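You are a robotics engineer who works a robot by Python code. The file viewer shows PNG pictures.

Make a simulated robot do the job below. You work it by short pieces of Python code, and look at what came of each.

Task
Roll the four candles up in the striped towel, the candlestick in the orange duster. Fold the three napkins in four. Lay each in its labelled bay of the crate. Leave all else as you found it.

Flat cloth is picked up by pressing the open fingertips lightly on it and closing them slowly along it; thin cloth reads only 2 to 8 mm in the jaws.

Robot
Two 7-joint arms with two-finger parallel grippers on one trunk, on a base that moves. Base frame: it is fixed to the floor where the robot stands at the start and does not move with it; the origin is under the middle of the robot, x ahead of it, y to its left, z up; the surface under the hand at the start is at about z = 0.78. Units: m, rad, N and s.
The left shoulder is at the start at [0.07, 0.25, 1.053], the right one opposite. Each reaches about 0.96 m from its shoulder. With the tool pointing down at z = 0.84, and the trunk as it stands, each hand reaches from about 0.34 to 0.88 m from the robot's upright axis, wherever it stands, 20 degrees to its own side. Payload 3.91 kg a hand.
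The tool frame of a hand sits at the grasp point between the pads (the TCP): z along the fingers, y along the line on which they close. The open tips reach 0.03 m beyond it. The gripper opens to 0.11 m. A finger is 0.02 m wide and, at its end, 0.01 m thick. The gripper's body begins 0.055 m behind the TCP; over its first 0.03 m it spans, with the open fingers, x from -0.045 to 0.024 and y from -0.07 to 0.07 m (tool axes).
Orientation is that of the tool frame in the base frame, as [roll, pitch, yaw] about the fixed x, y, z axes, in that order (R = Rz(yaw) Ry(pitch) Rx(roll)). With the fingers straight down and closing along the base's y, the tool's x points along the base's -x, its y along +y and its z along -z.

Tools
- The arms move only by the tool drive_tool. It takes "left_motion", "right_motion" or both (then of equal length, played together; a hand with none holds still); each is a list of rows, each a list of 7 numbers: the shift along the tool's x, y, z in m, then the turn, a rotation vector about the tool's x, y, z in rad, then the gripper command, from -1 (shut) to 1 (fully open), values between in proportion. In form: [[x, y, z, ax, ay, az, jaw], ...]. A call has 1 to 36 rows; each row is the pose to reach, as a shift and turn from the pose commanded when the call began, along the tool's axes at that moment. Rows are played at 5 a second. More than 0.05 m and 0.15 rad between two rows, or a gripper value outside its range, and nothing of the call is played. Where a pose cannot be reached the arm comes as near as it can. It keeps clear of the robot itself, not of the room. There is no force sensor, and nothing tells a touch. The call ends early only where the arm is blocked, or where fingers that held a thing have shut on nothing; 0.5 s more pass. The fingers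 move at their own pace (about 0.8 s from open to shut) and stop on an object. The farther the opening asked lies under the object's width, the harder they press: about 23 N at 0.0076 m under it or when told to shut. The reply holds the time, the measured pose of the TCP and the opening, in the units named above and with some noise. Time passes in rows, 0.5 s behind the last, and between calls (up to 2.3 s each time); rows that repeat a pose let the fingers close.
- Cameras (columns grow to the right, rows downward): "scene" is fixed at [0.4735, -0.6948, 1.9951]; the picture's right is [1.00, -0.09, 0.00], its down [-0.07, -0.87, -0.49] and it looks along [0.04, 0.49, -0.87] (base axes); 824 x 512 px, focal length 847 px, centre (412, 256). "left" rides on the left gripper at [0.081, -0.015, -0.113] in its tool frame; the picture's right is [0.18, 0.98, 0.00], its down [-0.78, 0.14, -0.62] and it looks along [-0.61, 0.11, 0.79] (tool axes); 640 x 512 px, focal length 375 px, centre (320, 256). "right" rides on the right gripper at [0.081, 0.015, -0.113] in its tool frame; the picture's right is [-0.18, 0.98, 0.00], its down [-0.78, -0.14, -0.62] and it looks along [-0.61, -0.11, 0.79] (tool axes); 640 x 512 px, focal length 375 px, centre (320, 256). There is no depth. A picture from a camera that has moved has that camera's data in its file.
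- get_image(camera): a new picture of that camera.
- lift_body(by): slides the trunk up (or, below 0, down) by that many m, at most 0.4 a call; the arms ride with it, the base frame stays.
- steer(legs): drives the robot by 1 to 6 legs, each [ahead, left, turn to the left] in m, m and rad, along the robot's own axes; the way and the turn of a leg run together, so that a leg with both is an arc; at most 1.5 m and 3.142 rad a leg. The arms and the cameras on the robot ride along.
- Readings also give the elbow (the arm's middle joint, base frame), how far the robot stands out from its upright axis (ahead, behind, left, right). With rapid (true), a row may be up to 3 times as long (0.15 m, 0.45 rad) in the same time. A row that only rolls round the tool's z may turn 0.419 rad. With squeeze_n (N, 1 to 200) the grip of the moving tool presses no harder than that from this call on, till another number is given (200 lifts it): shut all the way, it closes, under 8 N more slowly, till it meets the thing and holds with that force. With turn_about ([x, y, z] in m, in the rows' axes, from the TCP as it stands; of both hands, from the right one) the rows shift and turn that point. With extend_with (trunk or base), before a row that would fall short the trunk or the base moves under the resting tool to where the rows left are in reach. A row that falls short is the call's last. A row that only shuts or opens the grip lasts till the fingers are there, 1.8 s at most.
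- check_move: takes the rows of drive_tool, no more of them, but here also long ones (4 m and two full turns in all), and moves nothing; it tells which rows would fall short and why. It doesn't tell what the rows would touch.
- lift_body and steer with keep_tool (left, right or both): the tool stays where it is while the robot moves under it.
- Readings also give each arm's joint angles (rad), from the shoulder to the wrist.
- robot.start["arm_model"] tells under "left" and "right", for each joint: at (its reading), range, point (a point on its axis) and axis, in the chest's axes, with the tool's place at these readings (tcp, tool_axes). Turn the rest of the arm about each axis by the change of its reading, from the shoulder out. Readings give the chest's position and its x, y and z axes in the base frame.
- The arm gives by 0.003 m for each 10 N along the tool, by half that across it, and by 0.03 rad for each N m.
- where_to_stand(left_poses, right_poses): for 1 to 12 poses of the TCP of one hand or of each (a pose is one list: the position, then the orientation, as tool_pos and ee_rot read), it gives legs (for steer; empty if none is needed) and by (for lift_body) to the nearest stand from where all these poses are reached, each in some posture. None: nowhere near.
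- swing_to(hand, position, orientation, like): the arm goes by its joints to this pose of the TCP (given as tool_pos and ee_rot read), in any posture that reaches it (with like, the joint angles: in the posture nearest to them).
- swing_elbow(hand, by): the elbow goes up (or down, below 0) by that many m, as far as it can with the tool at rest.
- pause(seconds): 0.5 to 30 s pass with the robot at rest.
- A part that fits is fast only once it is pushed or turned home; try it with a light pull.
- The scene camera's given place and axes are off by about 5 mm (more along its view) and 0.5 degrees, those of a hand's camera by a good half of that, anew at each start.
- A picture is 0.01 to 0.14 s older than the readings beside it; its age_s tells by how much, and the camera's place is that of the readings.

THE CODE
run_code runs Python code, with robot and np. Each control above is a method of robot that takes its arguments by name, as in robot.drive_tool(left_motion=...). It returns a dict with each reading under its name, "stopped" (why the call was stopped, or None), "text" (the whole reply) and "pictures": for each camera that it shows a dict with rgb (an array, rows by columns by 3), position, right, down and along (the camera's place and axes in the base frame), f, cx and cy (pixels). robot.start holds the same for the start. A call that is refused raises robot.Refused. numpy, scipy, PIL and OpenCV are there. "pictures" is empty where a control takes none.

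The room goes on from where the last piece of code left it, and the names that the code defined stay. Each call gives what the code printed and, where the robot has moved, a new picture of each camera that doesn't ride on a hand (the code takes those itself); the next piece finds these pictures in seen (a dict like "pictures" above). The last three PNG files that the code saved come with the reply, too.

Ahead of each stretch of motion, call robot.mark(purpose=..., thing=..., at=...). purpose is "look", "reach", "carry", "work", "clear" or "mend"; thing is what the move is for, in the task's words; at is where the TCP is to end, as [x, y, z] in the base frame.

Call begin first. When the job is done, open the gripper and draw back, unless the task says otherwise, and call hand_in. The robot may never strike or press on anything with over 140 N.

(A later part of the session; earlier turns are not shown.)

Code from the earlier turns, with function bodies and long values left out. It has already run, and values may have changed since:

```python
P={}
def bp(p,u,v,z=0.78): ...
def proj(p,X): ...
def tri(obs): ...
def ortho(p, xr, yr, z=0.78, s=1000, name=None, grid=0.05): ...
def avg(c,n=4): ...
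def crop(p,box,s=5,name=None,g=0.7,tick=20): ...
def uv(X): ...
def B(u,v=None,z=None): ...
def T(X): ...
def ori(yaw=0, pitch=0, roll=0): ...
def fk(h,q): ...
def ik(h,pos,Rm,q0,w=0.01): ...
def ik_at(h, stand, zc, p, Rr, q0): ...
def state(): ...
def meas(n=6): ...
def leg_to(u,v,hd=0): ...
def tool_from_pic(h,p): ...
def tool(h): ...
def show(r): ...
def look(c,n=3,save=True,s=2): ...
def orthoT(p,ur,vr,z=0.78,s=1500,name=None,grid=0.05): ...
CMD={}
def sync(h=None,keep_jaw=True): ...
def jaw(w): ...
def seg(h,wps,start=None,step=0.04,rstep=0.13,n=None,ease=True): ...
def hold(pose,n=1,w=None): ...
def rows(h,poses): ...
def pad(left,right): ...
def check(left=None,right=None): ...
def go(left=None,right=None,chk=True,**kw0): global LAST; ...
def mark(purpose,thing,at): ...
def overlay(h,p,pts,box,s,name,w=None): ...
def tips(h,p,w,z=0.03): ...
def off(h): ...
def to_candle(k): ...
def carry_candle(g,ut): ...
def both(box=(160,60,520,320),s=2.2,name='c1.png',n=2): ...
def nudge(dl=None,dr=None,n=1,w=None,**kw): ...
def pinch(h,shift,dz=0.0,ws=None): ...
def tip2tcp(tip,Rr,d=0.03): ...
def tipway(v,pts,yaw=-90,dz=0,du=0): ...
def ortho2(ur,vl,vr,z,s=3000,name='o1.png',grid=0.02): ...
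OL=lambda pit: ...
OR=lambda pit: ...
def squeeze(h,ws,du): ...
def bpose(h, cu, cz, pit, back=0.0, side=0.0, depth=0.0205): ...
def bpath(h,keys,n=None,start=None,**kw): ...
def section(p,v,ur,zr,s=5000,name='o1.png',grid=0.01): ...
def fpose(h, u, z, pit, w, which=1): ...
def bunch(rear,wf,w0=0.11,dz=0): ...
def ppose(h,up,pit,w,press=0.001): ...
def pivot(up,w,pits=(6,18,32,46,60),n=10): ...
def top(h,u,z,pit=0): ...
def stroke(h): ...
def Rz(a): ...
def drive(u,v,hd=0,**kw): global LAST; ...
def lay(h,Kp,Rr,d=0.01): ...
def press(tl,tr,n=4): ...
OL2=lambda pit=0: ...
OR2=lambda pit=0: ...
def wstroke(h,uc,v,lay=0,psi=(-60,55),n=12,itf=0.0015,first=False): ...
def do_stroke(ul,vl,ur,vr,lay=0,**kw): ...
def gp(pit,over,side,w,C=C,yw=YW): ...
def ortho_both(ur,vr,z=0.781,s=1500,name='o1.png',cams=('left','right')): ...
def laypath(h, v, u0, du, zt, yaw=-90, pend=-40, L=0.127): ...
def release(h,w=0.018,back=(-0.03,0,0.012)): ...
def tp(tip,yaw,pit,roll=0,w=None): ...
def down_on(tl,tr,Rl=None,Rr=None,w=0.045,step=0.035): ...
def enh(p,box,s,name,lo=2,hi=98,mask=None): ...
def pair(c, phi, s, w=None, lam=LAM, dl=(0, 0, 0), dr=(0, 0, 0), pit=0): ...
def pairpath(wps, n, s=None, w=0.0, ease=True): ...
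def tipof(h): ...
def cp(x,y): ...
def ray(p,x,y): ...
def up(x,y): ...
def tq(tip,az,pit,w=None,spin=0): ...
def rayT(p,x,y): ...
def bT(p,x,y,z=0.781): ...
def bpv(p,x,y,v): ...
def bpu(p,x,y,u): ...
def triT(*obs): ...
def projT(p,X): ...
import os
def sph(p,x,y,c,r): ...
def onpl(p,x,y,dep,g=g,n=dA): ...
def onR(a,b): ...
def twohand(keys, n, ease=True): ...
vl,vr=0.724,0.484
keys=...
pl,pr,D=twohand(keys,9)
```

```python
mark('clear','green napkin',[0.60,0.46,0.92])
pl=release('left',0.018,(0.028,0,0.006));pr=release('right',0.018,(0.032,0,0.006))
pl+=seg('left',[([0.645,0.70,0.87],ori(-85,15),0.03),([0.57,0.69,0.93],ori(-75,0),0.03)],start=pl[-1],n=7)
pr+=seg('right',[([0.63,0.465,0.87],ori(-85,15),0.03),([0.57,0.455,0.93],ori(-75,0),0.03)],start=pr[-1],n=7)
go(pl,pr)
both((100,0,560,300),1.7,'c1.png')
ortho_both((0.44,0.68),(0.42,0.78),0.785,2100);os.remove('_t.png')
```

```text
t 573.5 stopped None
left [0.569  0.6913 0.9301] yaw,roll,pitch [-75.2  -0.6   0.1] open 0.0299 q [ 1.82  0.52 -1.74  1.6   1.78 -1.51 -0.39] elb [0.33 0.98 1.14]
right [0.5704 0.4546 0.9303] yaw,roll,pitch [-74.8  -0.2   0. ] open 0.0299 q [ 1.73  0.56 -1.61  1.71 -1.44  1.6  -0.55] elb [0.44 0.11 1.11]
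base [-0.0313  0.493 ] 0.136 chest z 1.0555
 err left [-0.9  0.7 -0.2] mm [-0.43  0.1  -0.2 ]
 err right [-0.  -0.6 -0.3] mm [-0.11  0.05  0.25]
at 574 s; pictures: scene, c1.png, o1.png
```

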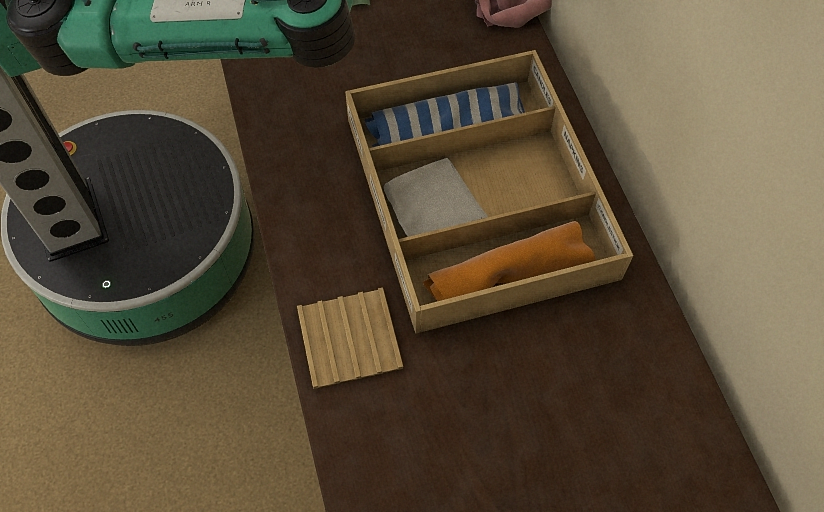

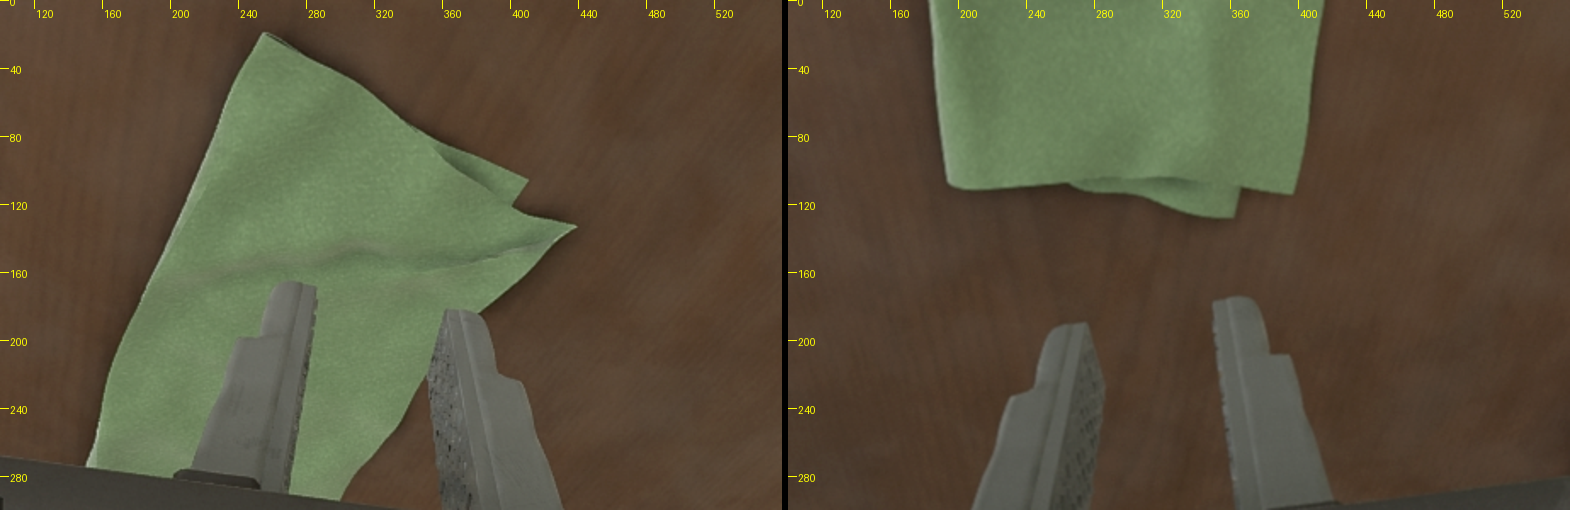

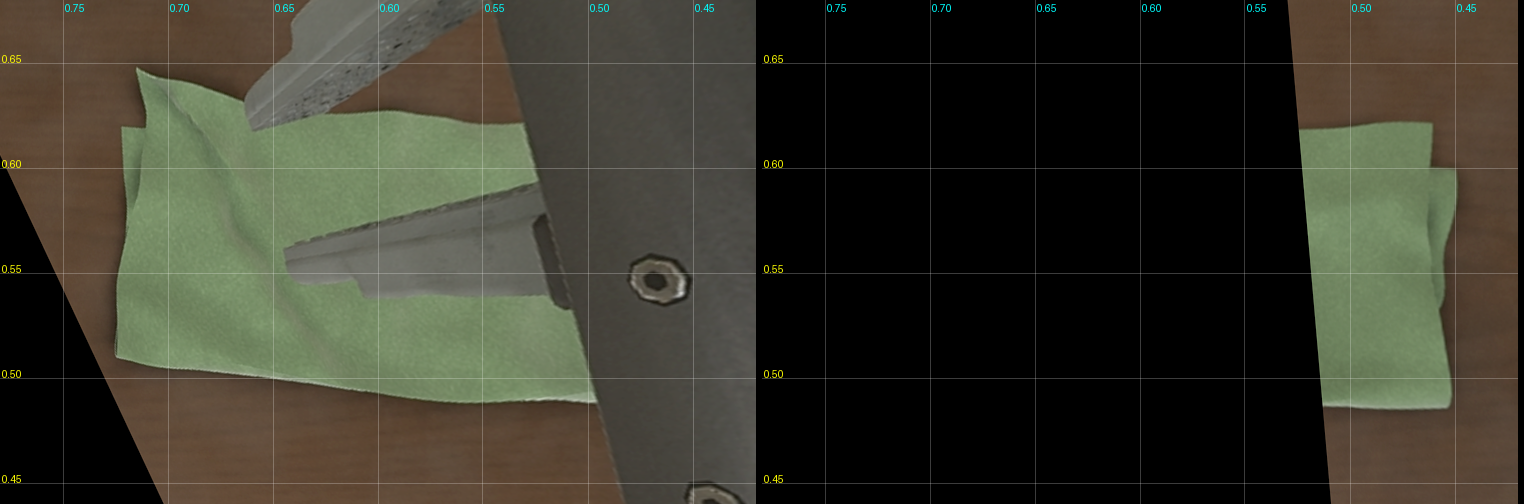

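```python
mark('mend','green napkin',[0.616,0.474,0.81])
e=down_on([0.634,0.702,0.8115],[0.616,0.475,0.810],ori(-90),ori(-90),w=0.024)
print(e)
both((180,80,460,280),2.8,'c1.png')
```

```text
t 575.4 stopped None
left [0.6324 0.7021 0.8153] yaw,roll,pitch [-90.1  -0.5  -0.2] open 0.0238 q [ 1.62  0.43 -1.78  1.36  1.66 -1.38 -0.79] elb [0.36 0.95 1.07]
right [0.6161 0.4749 0.8133] yaw,roll,pitch [-89.7  -0.2  -0.2] open 0.0238 q [ 1.57  0.47 -1.71  1.53 -1.57  1.44 -0.38] elb [0.46 0.14 1.06]
base [-0.0313  0.493 ] 0.136 chest z 1.0561
 err left [-1.4 -0.6  3.7] mm [-0.42 -0.21 -0.08]
 err right [-0.6 -0.3  2.8] mm [-0.12 -0.16  0.33]
[np.float64(0.003747639645579337), np.float64(0.002825938933925465)]
at 575 s; pictures: scene, c1.png
```

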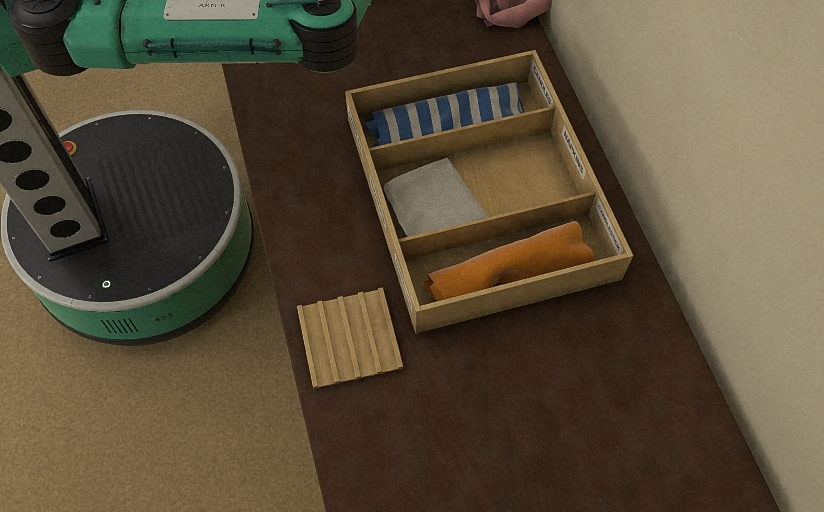

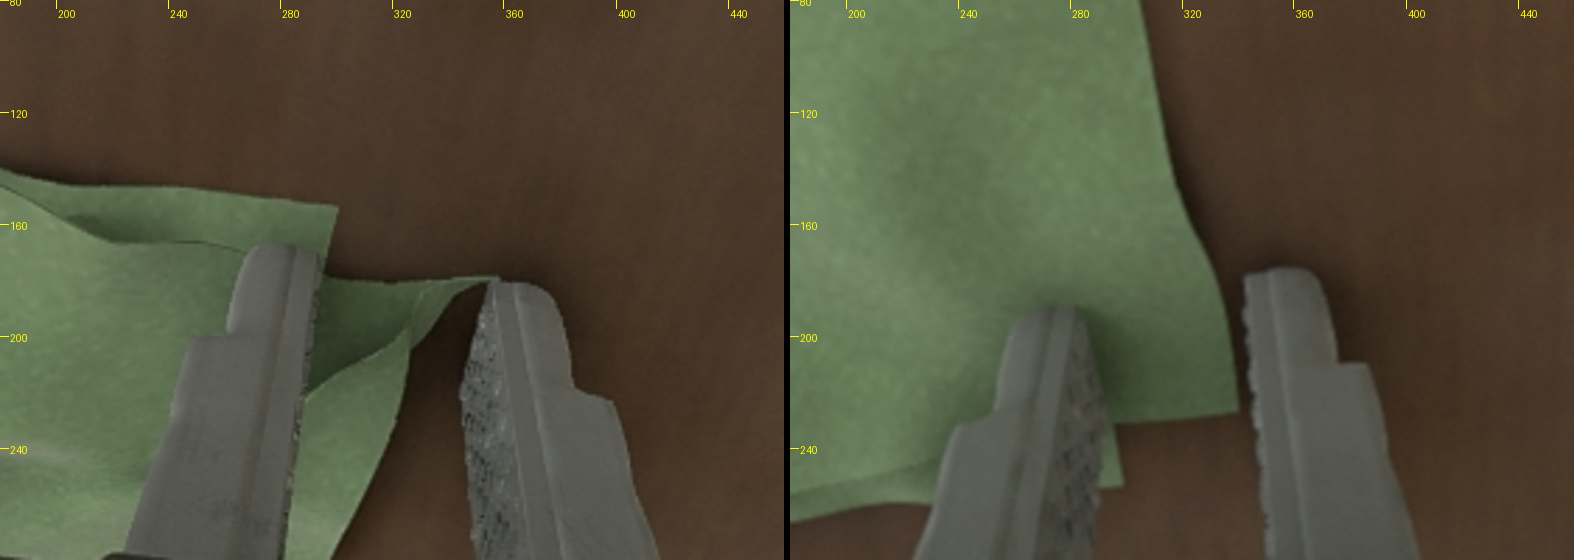

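```python
go(pinch('left',[-0.0105,0,0],dz=e[0]-0.0016,ws=[0.018,0.012,0,0,0]),pinch('right',[-0.0105,0,0],dz=e[1]-0.0016,ws=[0.018,0.012,0,0,0]))
both((180,80,460,280),2.8,'c1.png',n=1)
```

```text
t 576.5 stopped None
left [0.6244 0.7027 0.8156] yaw,roll,pitch [-90.1  -0.3  -0.2] open 0.0017 q [ 1.63  0.44 -1.78  1.4   1.66 -1.38 -0.77] elb [0.35 0.95 1.07]
right [0.6084 0.4748 0.8135] yaw,roll,pitch [-89.8   0.1  -0.2] open 0.0 q [ 1.58  0.48 -1.7   1.56 -1.57  1.44 -0.36] elb [0.46 0.14 1.06]
base [-0.0312  0.4931] 0.136 chest z 1.0558
 err left [-0.7 -0.2  1.8] mm [-0.25 -0.17 -0.16]
 err right [ 0.8 -0.5  1.7] mm [ 0.16 -0.15  0.22]
at 577 s; pictures: scene, c1.png
```

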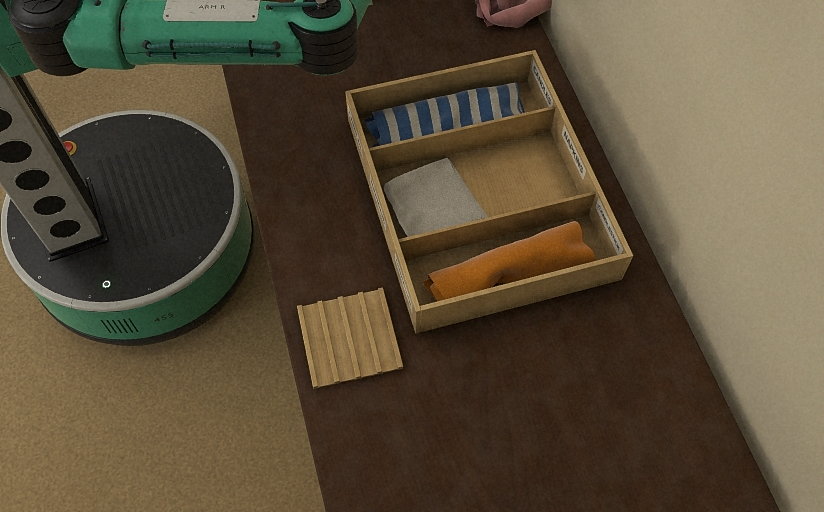

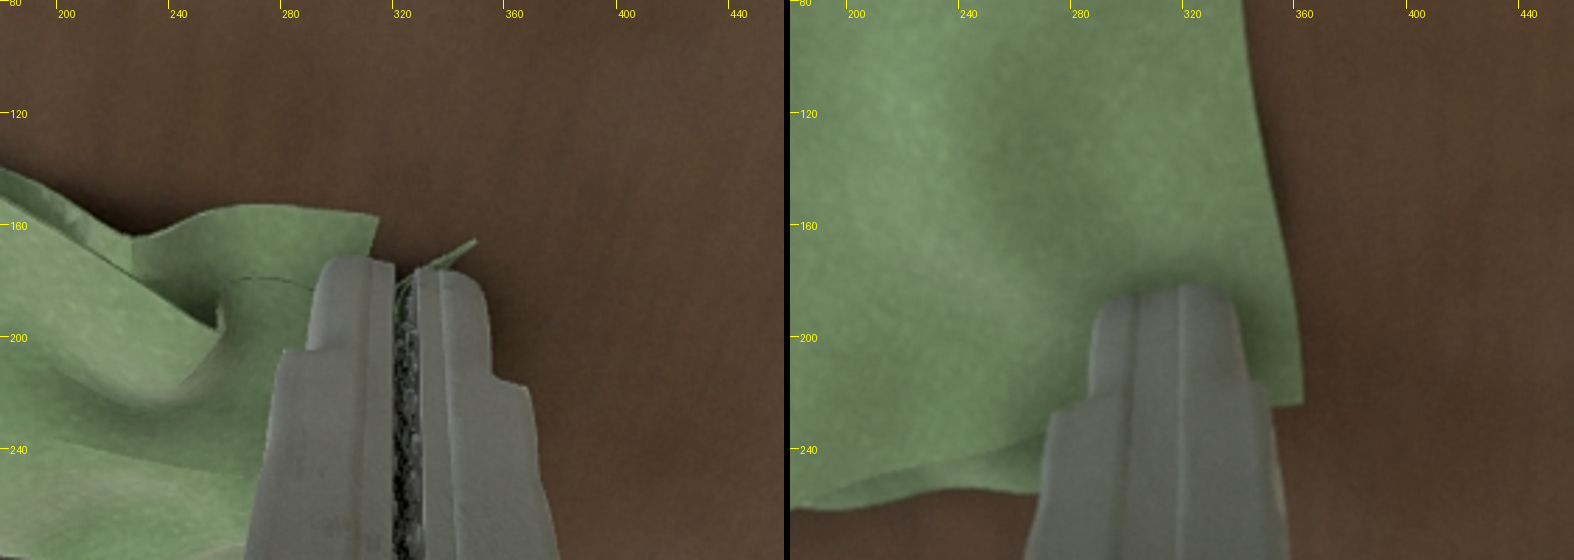

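```python
Rr_=ori(-90,7)
pr=[[np.array([0.609,0.475,0.819]),ori(-90,3),0.012],[tip2tcp([0.614,0.475,0.790],Rr_),Rr_,0.027],[tip2tcp([0.615,0.475,0.788],Rr_),Rr_,0.027],[tip2tcp([0.615,0.475,0.784],Rr_),Rr_,0.027],[tip2tcp([0.615,0.475,0.7805],Rr_),Rr_,0.027]]
go(None,pr)
e=np.mean([off('right')[2] for i in range(2)]);print(e)
crop(look('right',2,False),(180,80,460,280),3,'a.png',g=0.7)
```

```text
t 577.8 stopped None
left [0.6234 0.7024 0.8158] yaw,roll,pitch [-90.1  -0.3  -0.2] open 0.0017 q [ 1.63  0.44 -1.79  1.4   1.66 -1.38 -0.77] elb [0.35 0.95 1.07]
right [0.619  0.4752 0.8143] yaw,roll,pitch [-89.9  -0.1   7. ] open 0.0264 q [ 1.56  0.44 -1.68  1.43 -1.46  1.51 -0.46] elb [0.46 0.15 1.05]
base [-0.0313  0.493 ] 0.136 chest z 1.0559
 err left [-1.3 -0.1  1.7] mm [-0.24 -0.18 -0.15]
 err right [-0.3 -0.2  3.6] mm [0.03 0.03 0.19]
0.0035672544370051185
at 578 s; pictures: scene, a.png
```

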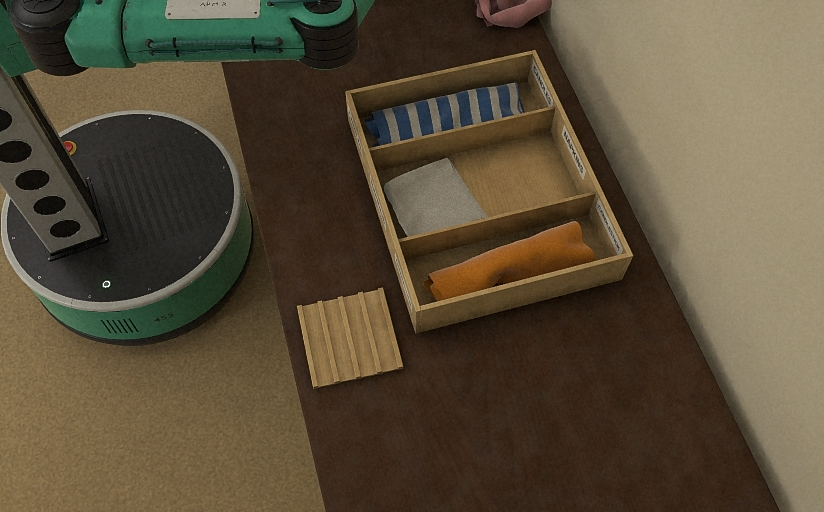

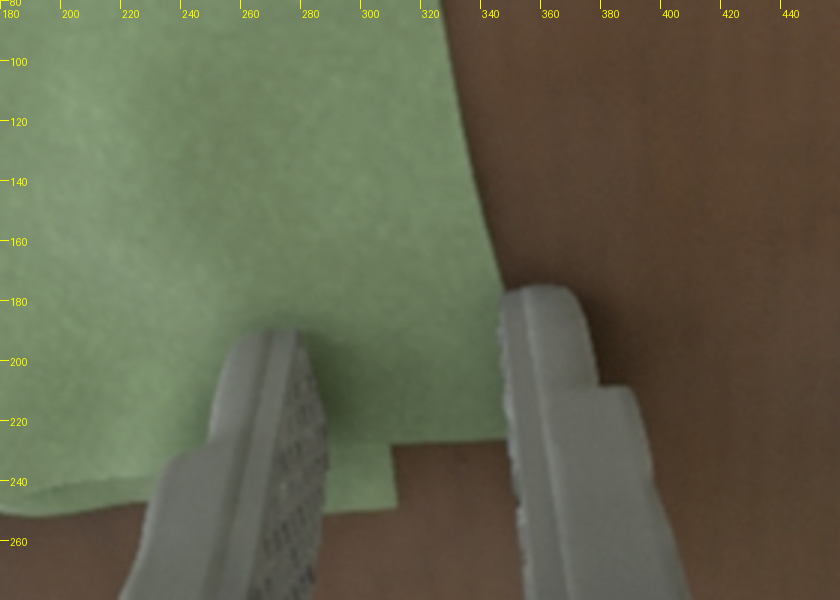

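```python
p0=CMD['right'][0].copy()
pr=[[p0+[0,0,0.008],Rr_,0.027],[p0+[0.002,0,0.011],Rr_,0.027],[p0+[0.0075,0,0.010],Rr_,0.027],[p0+[0.008,0,0.005],Rr_,0.027],[p0+[0.008,0,0.0],Rr_,0.027]]
go(None,pr)
e=np.mean([off('right')[2] for i in range(2)]);print(e)
crop(look('right',2,False),(180,80,460,280),3,'a.png',g=0.7)
```

```text
t 579.0 stopped None
left [0.6236 0.7023 0.8157] yaw,roll,pitch [-90.1  -0.3  -0.1] open 0.0017 q [ 1.63  0.44 -1.79  1.4   1.66 -1.38 -0.77] elb [0.35 0.95 1.07]
right [0.6269 0.4755 0.8144] yaw,roll,pitch [-89.9  -0.1   7. ] open 0.0267 q [ 1.56  0.43 -1.68  1.4  -1.46  1.51 -0.48] elb [0.46 0.16 1.05]
base [-0.0313  0.493 ] 0.136 chest z 1.0559
 err left [-1.2 -0.2  1.8] mm [-0.21 -0.12 -0.17]
 err right [-0.4 -0.   3.7] mm [-0.03  0.04  0.19]
0.0036518797685457516
at 579 s; pictures: scene, a.png
```

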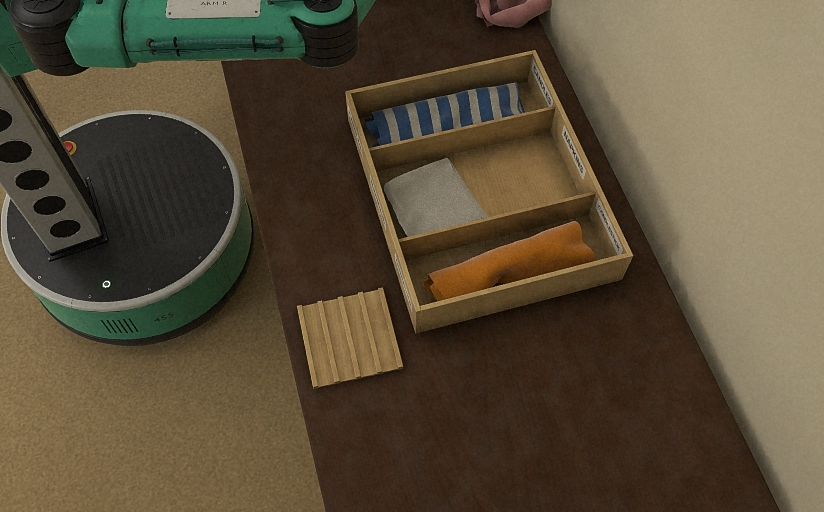

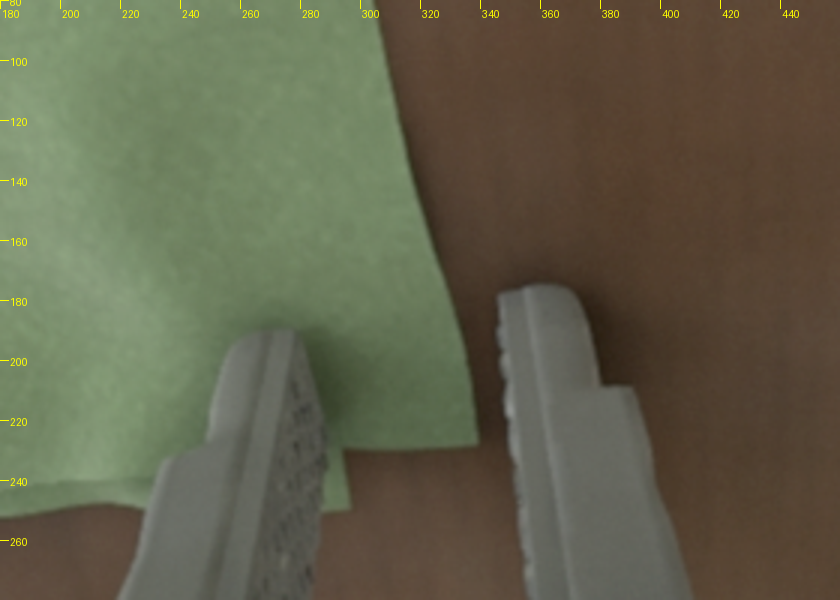

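```python
go(None,pinch('right',[-0.0115,0,-0.0014],dz=e-0.002,ws=[0.021,0.015,0,0,0]))
crop(look('right',2,False),(180,80,460,280),3,'a.png',g=0.7)
```

```text
t 580.1 stopped None
left [0.6237 0.7023 0.8157] yaw,roll,pitch [-90.1  -0.3  -0.1] open 0.0017 q [ 1.63  0.44 -1.79  1.4   1.66 -1.38 -0.77] elb [0.35 0.95 1.07]
right [0.6164 0.4747 0.8126] yaw,roll,pitch [-89.8  -0.    6.7] open 0.0 q [ 1.55  0.45 -1.68  1.44 -1.47  1.5  -0.45] elb [0.46 0.15 1.05]
base [-0.0313  0.493 ] 0.136 chest z 1.0558
 err left [-1.1 -0.2  1.7] mm [-0.23 -0.11 -0.16]
 err right [-0.8 -0.6  1.8] mm [ 0.06 -0.28  0.21]
at 580 s; pictures: scene, a.png
```

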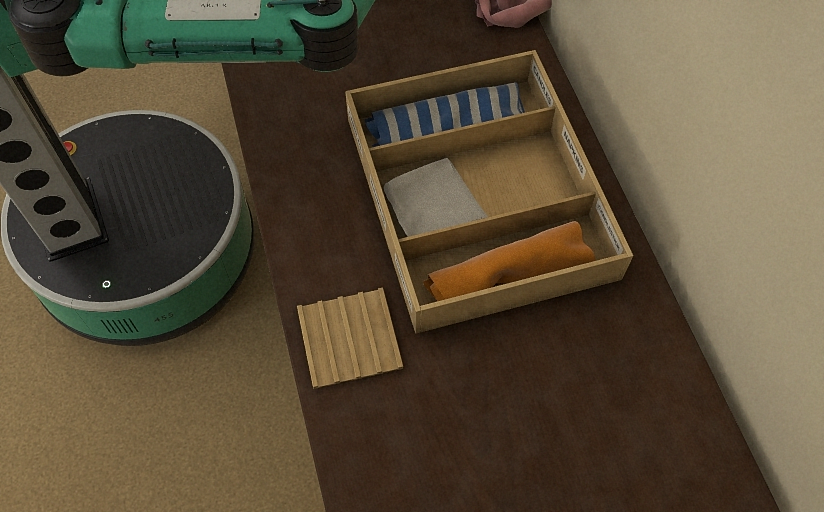

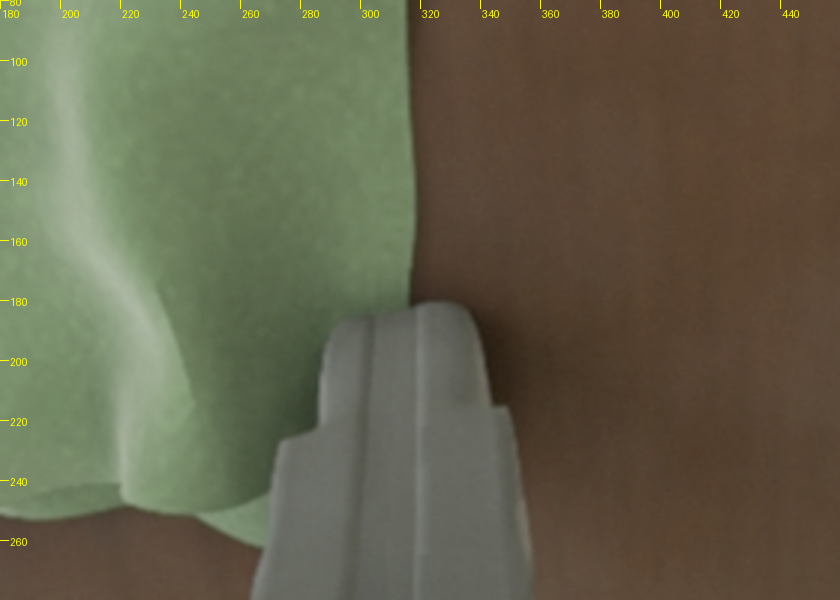

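```python
pr=[[np.array([0.616,0.475,0.822]),ori(-90,5),0.0],[np.array([0.612,0.475,0.832]),ori(-90,2),0.025],[np.array([0.606,0.475,0.838]),ori(-90,0),0.035]]
go(None,pr)
pR=look('right',3,False)
crop(pR,(140,20,440,280),3.4,'a.png',g=0.7)
orthoT(pR,(0.47,0.66),(0.43,0.56),0.784,5000,'o1.png',grid=0.01)
```

```text
t 581.1 stopped None
left [0.6237 0.7023 0.8157] yaw,roll,pitch [-90.1  -0.3  -0.1] open 0.0017 q [ 1.63  0.44 -1.79  1.4   1.66 -1.38 -0.77] elb [0.35 0.95 1.07]
right [0.6053 0.4749 0.839 ] yaw,roll,pitch [-89.8   0.1  -0.3] open 0.0351 q [ 1.61  0.49 -1.68  1.58 -1.55  1.47 -0.35] elb [0.46 0.13 1.07]
base [-0.0313  0.493 ] 0.136 chest z 1.0558
 err left [-1.1 -0.1  1.7] mm [-0.22 -0.09 -0.16]
 err right [-1.2 -0.4  0.5] mm [ 0.22 -0.21  0.26]
at 581 s; pictures: scene, a.png, o1.png
```

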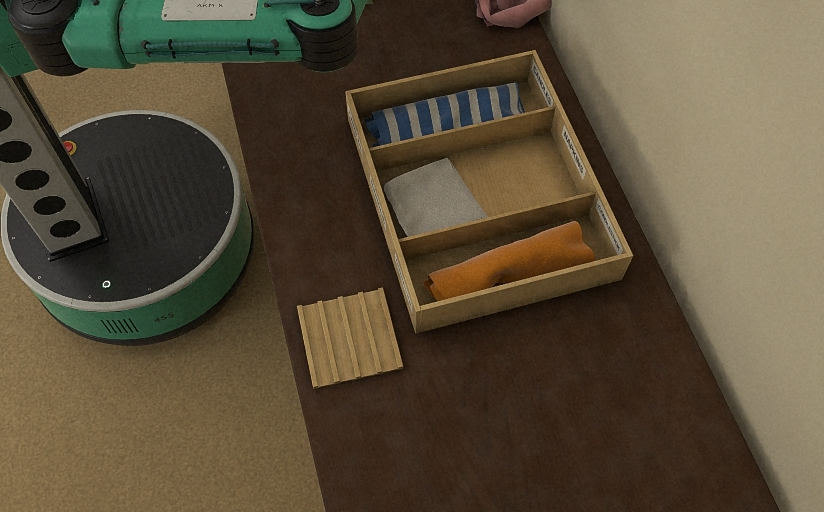

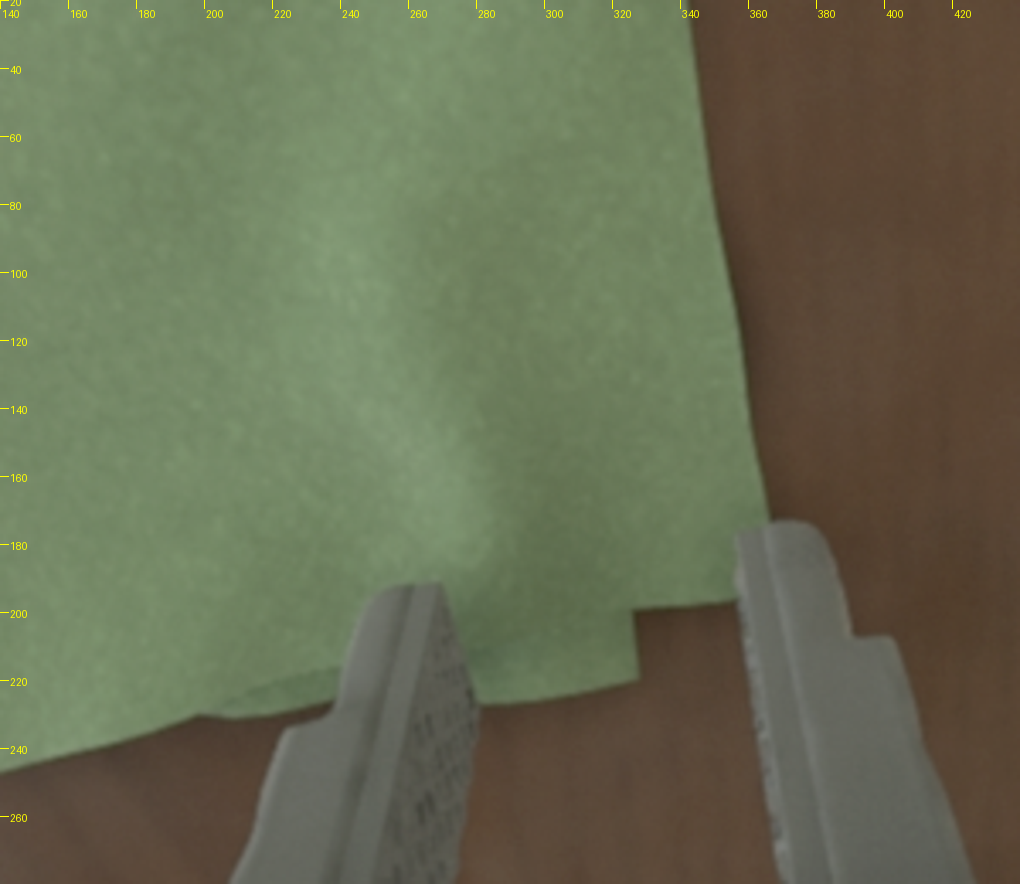

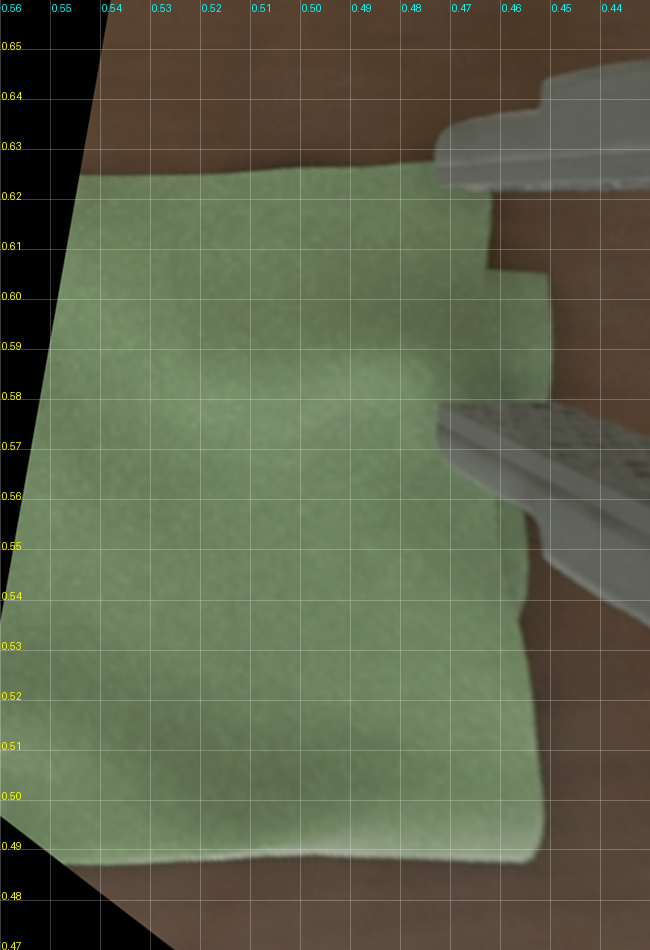

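```python
Rr_=ori(-90,1.0)
e=down_on(None,[0.6235,0.474,0.809],None,Rr_,w=0.021)[1];print(e)
crop(look('right',1,False),(180,80,460,280),2.5,'b.png',g=0.7)
go(None,pinch('right',[-0.009,0,0],dz=e-0.0024,ws=[0.017,0.013,0,0,0]))
crop(look('right',2,False),(180,80,460,280),2.5,'a.png',g=0.7)
```

```text
t 582.1 stopped None
left [0.6236 0.7022 0.8158] yaw,roll,pitch [-90.1  -0.3  -0.1] open 0.0017 q [ 1.63  0.44 -1.79  1.4   1.66 -1.38 -0.77] elb [0.35 0.95 1.07]
right [0.6234 0.4738 0.8131] yaw,roll,pitch [-89.8  -0.1   1. ] open 0.0209 q [ 1.56  0.46 -1.69  1.49 -1.56  1.45 -0.41] elb [0.46 0.14 1.05]
base [-0.0313  0.493 ] 0.136 chest z 1.056
 err left [-1.3 -0.3  1.8] mm [-0.21 -0.13 -0.16]
 err right [-0.7 -0.6  3.4] mm [0.01 0.04 0.26]
0.0033757697007629206
t 583.2 stopped None
left [0.6237 0.7022 0.8157] yaw,roll,pitch [-90.1  -0.3  -0.1] open 0.0017 q [ 1.63  0.44 -1.78  1.4   1.66 -1.39 -0.77] elb [0.35 0.95 1.07]
right [0.617  0.4752 0.8135] yaw,roll,pitch [-89.8   0.1   1. ] open 0.0049 q [ 1.58  0.47 -1.71  1.52 -1.54  1.44 -0.4 ] elb [0.46 0.14 1.06]
base [-0.0313  0.4931] 0.136 chest z 1.0546
 err left [-1.1 -0.2  1.7] mm [-0.26 -0.12 -0.16]
 err right [0.5 0.6 3.1] mm [0.21 0.04 0.24]
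at 583 s; pictures: scene, b.png, a.png
```

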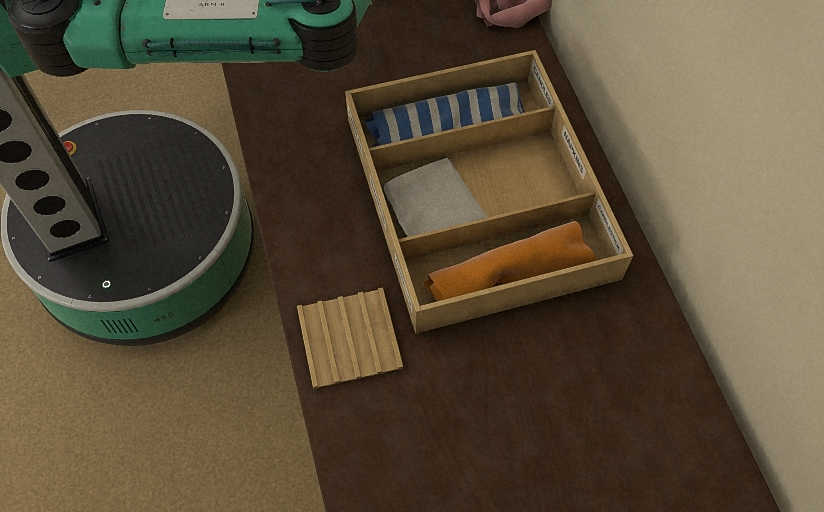

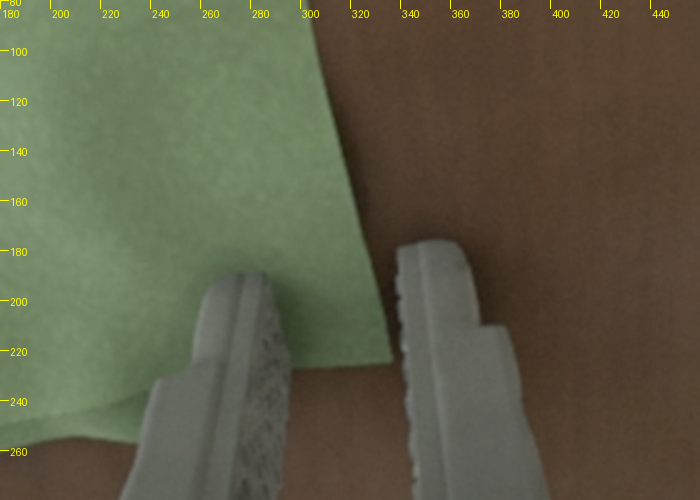

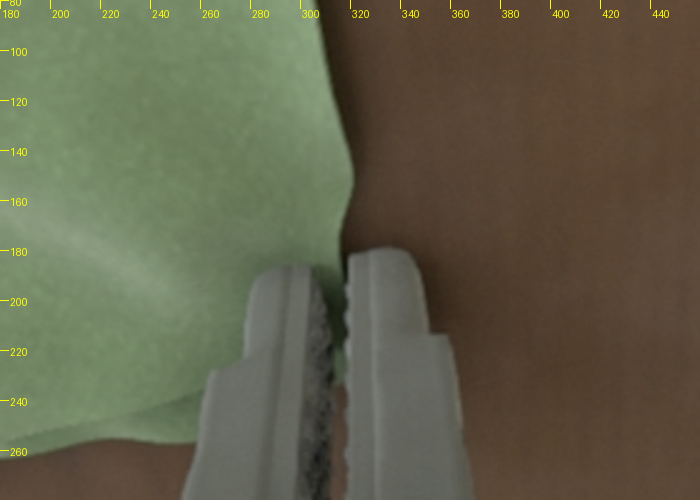

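```python
keys=[([0.612,0.703,0.815],ori(-90,0),[0.600,0.472,0.813],ori(-90,0)),
      ([0.58,0.706,0.858],ori(-90,0),[0.56,0.467,0.856],ori(-90,0)),
      ([0.515,0.707,0.89],ori(-90,-2),[0.495,0.464,0.888],ori(-90,-2)),
      ([0.445,0.707,0.875],ori(-90,-5),[0.425,0.464,0.873],ori(-90,-5)),
      ([0.398,0.707,0.835],ori(-90,-7),[0.378,0.464,0.833],ori(-90,-7))]
pl,pr,D=twohand(keys,14)
print(D,check(pl,pr))
go(pl,pr)
both((160,0,640,330),1.65,'c1.png')
```

```text
[0.229 0.231 0.234 0.238 0.241 0.242 0.244 0.244 0.244 0.244 0.244 0.244
 0.244 0.244] every row is in reach
t 586.4 stopped None
left [0.3927 0.7072 0.8659] yaw,roll,pitch [-90.2  -0.4  -6.8] open 0.0017 q [ 1.78  0.79 -1.8   2.27  1.51 -1.38 -0.23] elb [0.26 1.06 1.11]
right [0.3747 0.4642 0.8645] yaw,roll,pitch [-90.    0.4  -7.1] open 0.0017 q [ 1.7   0.56 -1.7   2.33 -1.66  1.48  0.33] elb [0.44 0.11 1.1 ]
base [-0.0313  0.493 ] 0.136 chest z 1.0565
 err left [-1.9 -0.4  1.1] mm [-0.36  0.26 -0.28]
 err right [-0.4 -0.2  1.2] mm [ 0.46 -0.1   0.11]
at 586 s; pictures: scene, c1.png
```

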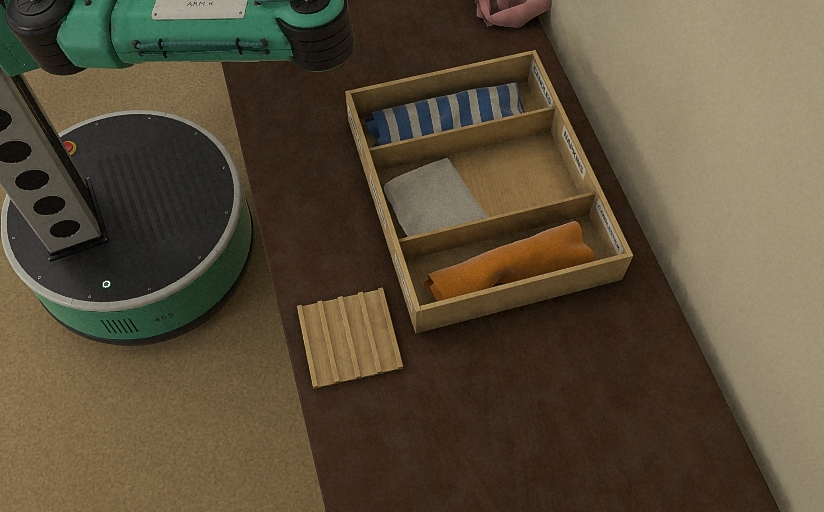

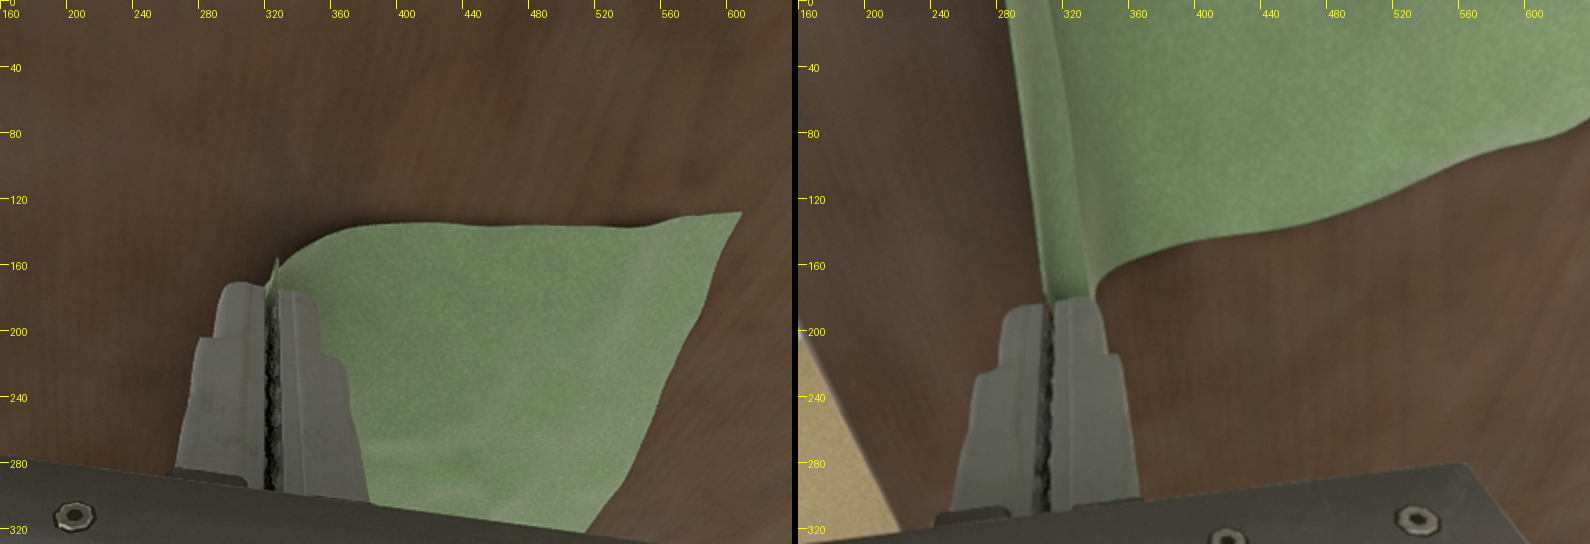

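```python
print(bT(P['left'],609,129,0.783))
mark('work','green napkin',[0.60,0.464,0.825])
keys=[([0.445,0.707,0.862],ori(-90,0),[0.427,0.464,0.86],ori(-90,0)),
      ([0.505,0.707,0.872],ori(-90,8),[0.487,0.464,0.87],ori(-90,8))]
pl,pr,D=twohand(keys,5)
go(pl,pr)
both((160,0,560,300),2,'c1.png')
ortho_both((0.42,0.66),(0.42,0.78),0.783,2100);os.remove('_t.png')
```

```text
[0.5656 0.7422 0.783 ]
t 587.9 stopped None
left [0.5073 0.7069 0.9029] yaw,roll,pitch [-90.1  -0.4   8. ] open 0.0017 q [ 1.78  0.6  -1.75  1.75  1.85 -1.55 -0.59] elb [0.31 1.   1.12]
right [0.4906 0.4642 0.9008] yaw,roll,pitch [-90.    0.2   7.7] open 0.0017 q [ 1.7   0.58 -1.63  1.88 -1.34  1.56 -0.14] elb [0.44 0.1  1.1 ]
base [-0.0313  0.493 ] 0.136 chest z 1.0557
 err left [-1.8 -0.6  0.8] mm [-0.32 -0.05 -0.07]
 err right [-0.9  0.1  0.5] mm [ 0.26 -0.31  0.08]
at 588 s; pictures: scene, c1.png, o1.png
```

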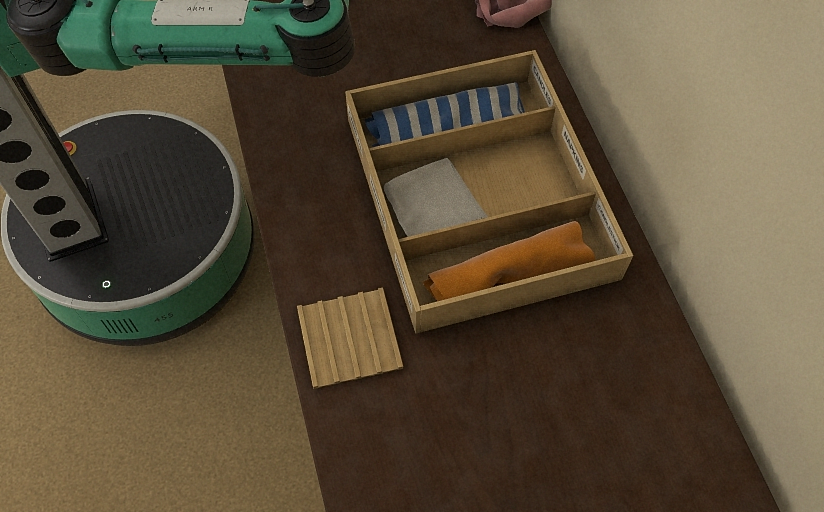

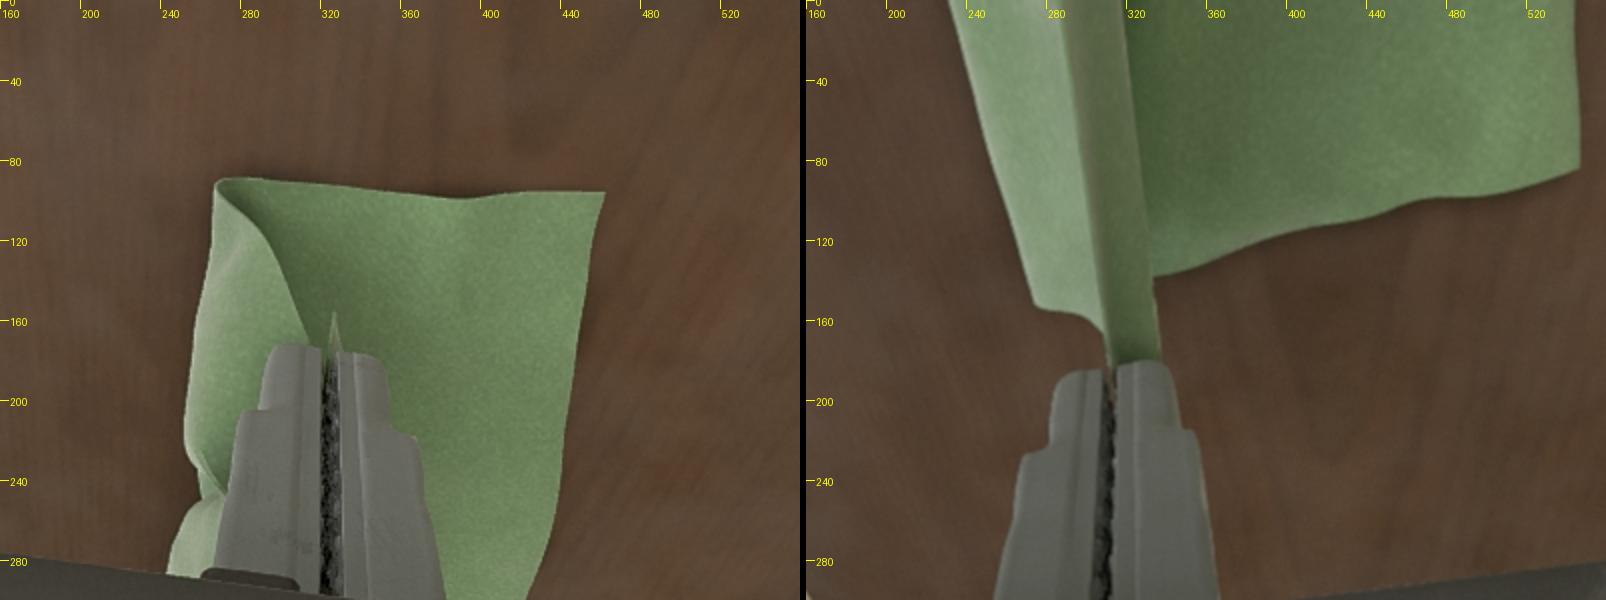

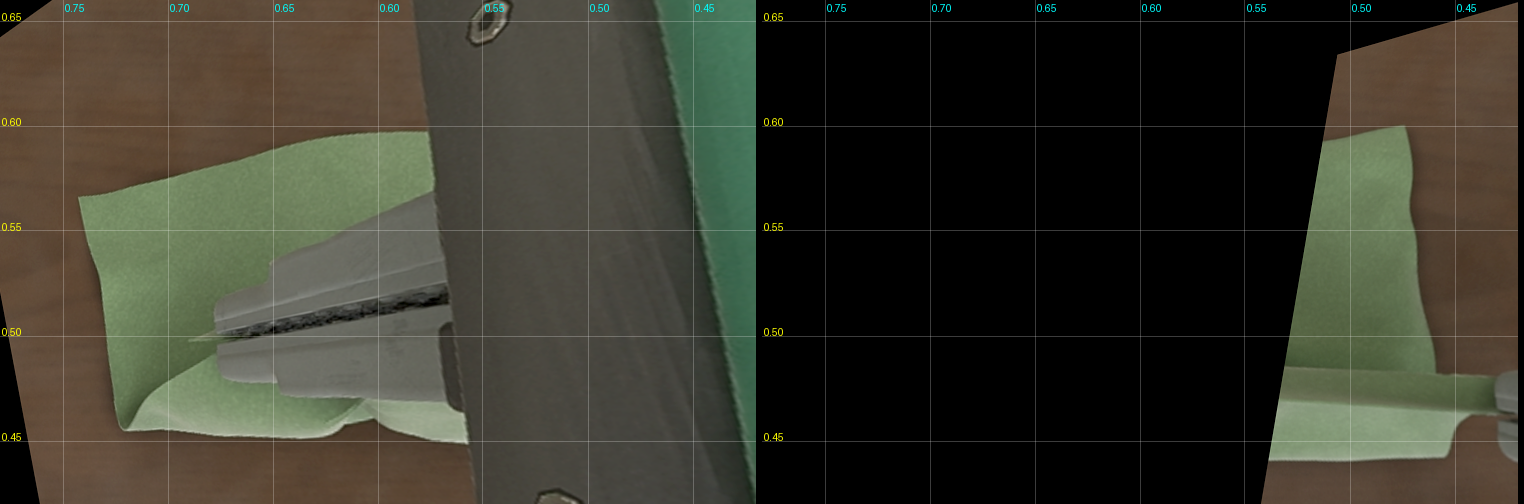

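```python
mark('mend','green napkin',[0.71,0.464,1.10])
vl,vr=0.708,0.464
keys=[([0.515,vl,0.96],ori(-90,2),[0.505,vr,0.958],ori(-90,2)),
      ([0.55,vl,1.05],ori(-90,-6),[0.545,vr,1.048],ori(-90,-6)),
      ([0.63,vl,1.085],ori(-90,-12),[0.625,vr,1.083],ori(-90,-12)),
      ([0.735,vl,1.072],ori(-90,-15),[0.73,vr,1.07],ori(-90,-15))]
pl,pr,D=twohand(keys,16)
print(D,check(pl,pr))
go(pl,pr)
```

```text
[0.244 0.244 0.244 0.244 0.244 0.244 0.244 0.244 0.244 0.244 0.244 0.244
 0.244 0.244 0.244 0.244] every row is in reach
t 591.7 stopped None
left [0.7256 0.7078 1.1018] yaw,roll,pitch [-90.2  -0.7 -14.7] open 0.0017 q [ 1.95  0.26 -1.65  0.94  1.73 -1.57 -1.03] elb [0.36 0.88 1.2 ]
right [0.7215 0.4656 1.1003] yaw,roll,pitch [-89.8   0.3 -14.9] open 0.0017 q [ 1.93  0.35 -1.57  1.14 -1.52  1.66 -0.66] elb [0.44 0.18 1.19]
base [-0.0313  0.493 ] 0.136 chest z 1.0556
 err left [-1.7 -0.5  0.6] mm [-0.51  0.31 -0.29]
 err right [-0.9  0.8  0.5] mm [0.25 0.08 0.38]
at 593 s; pictures: scene
```

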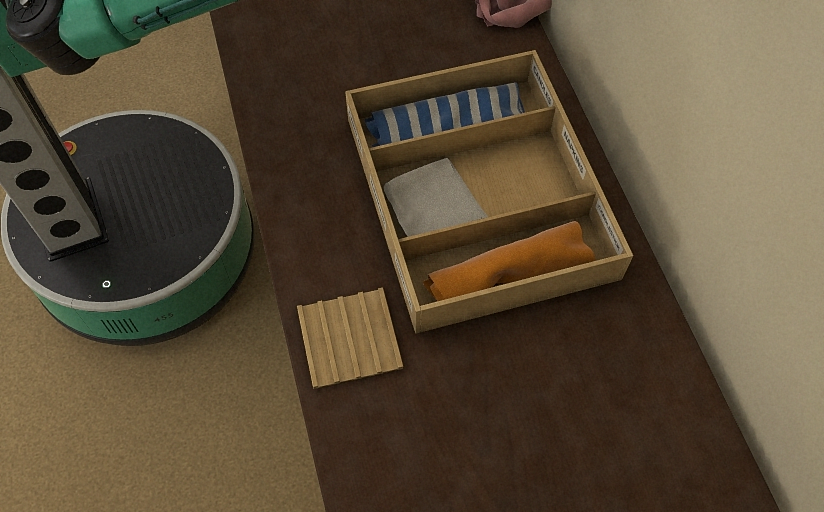

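```python
both((120,0,440,260),2.4,'c1.png',n=1)
```

```text
at 595 s; pictures: c1.png
```

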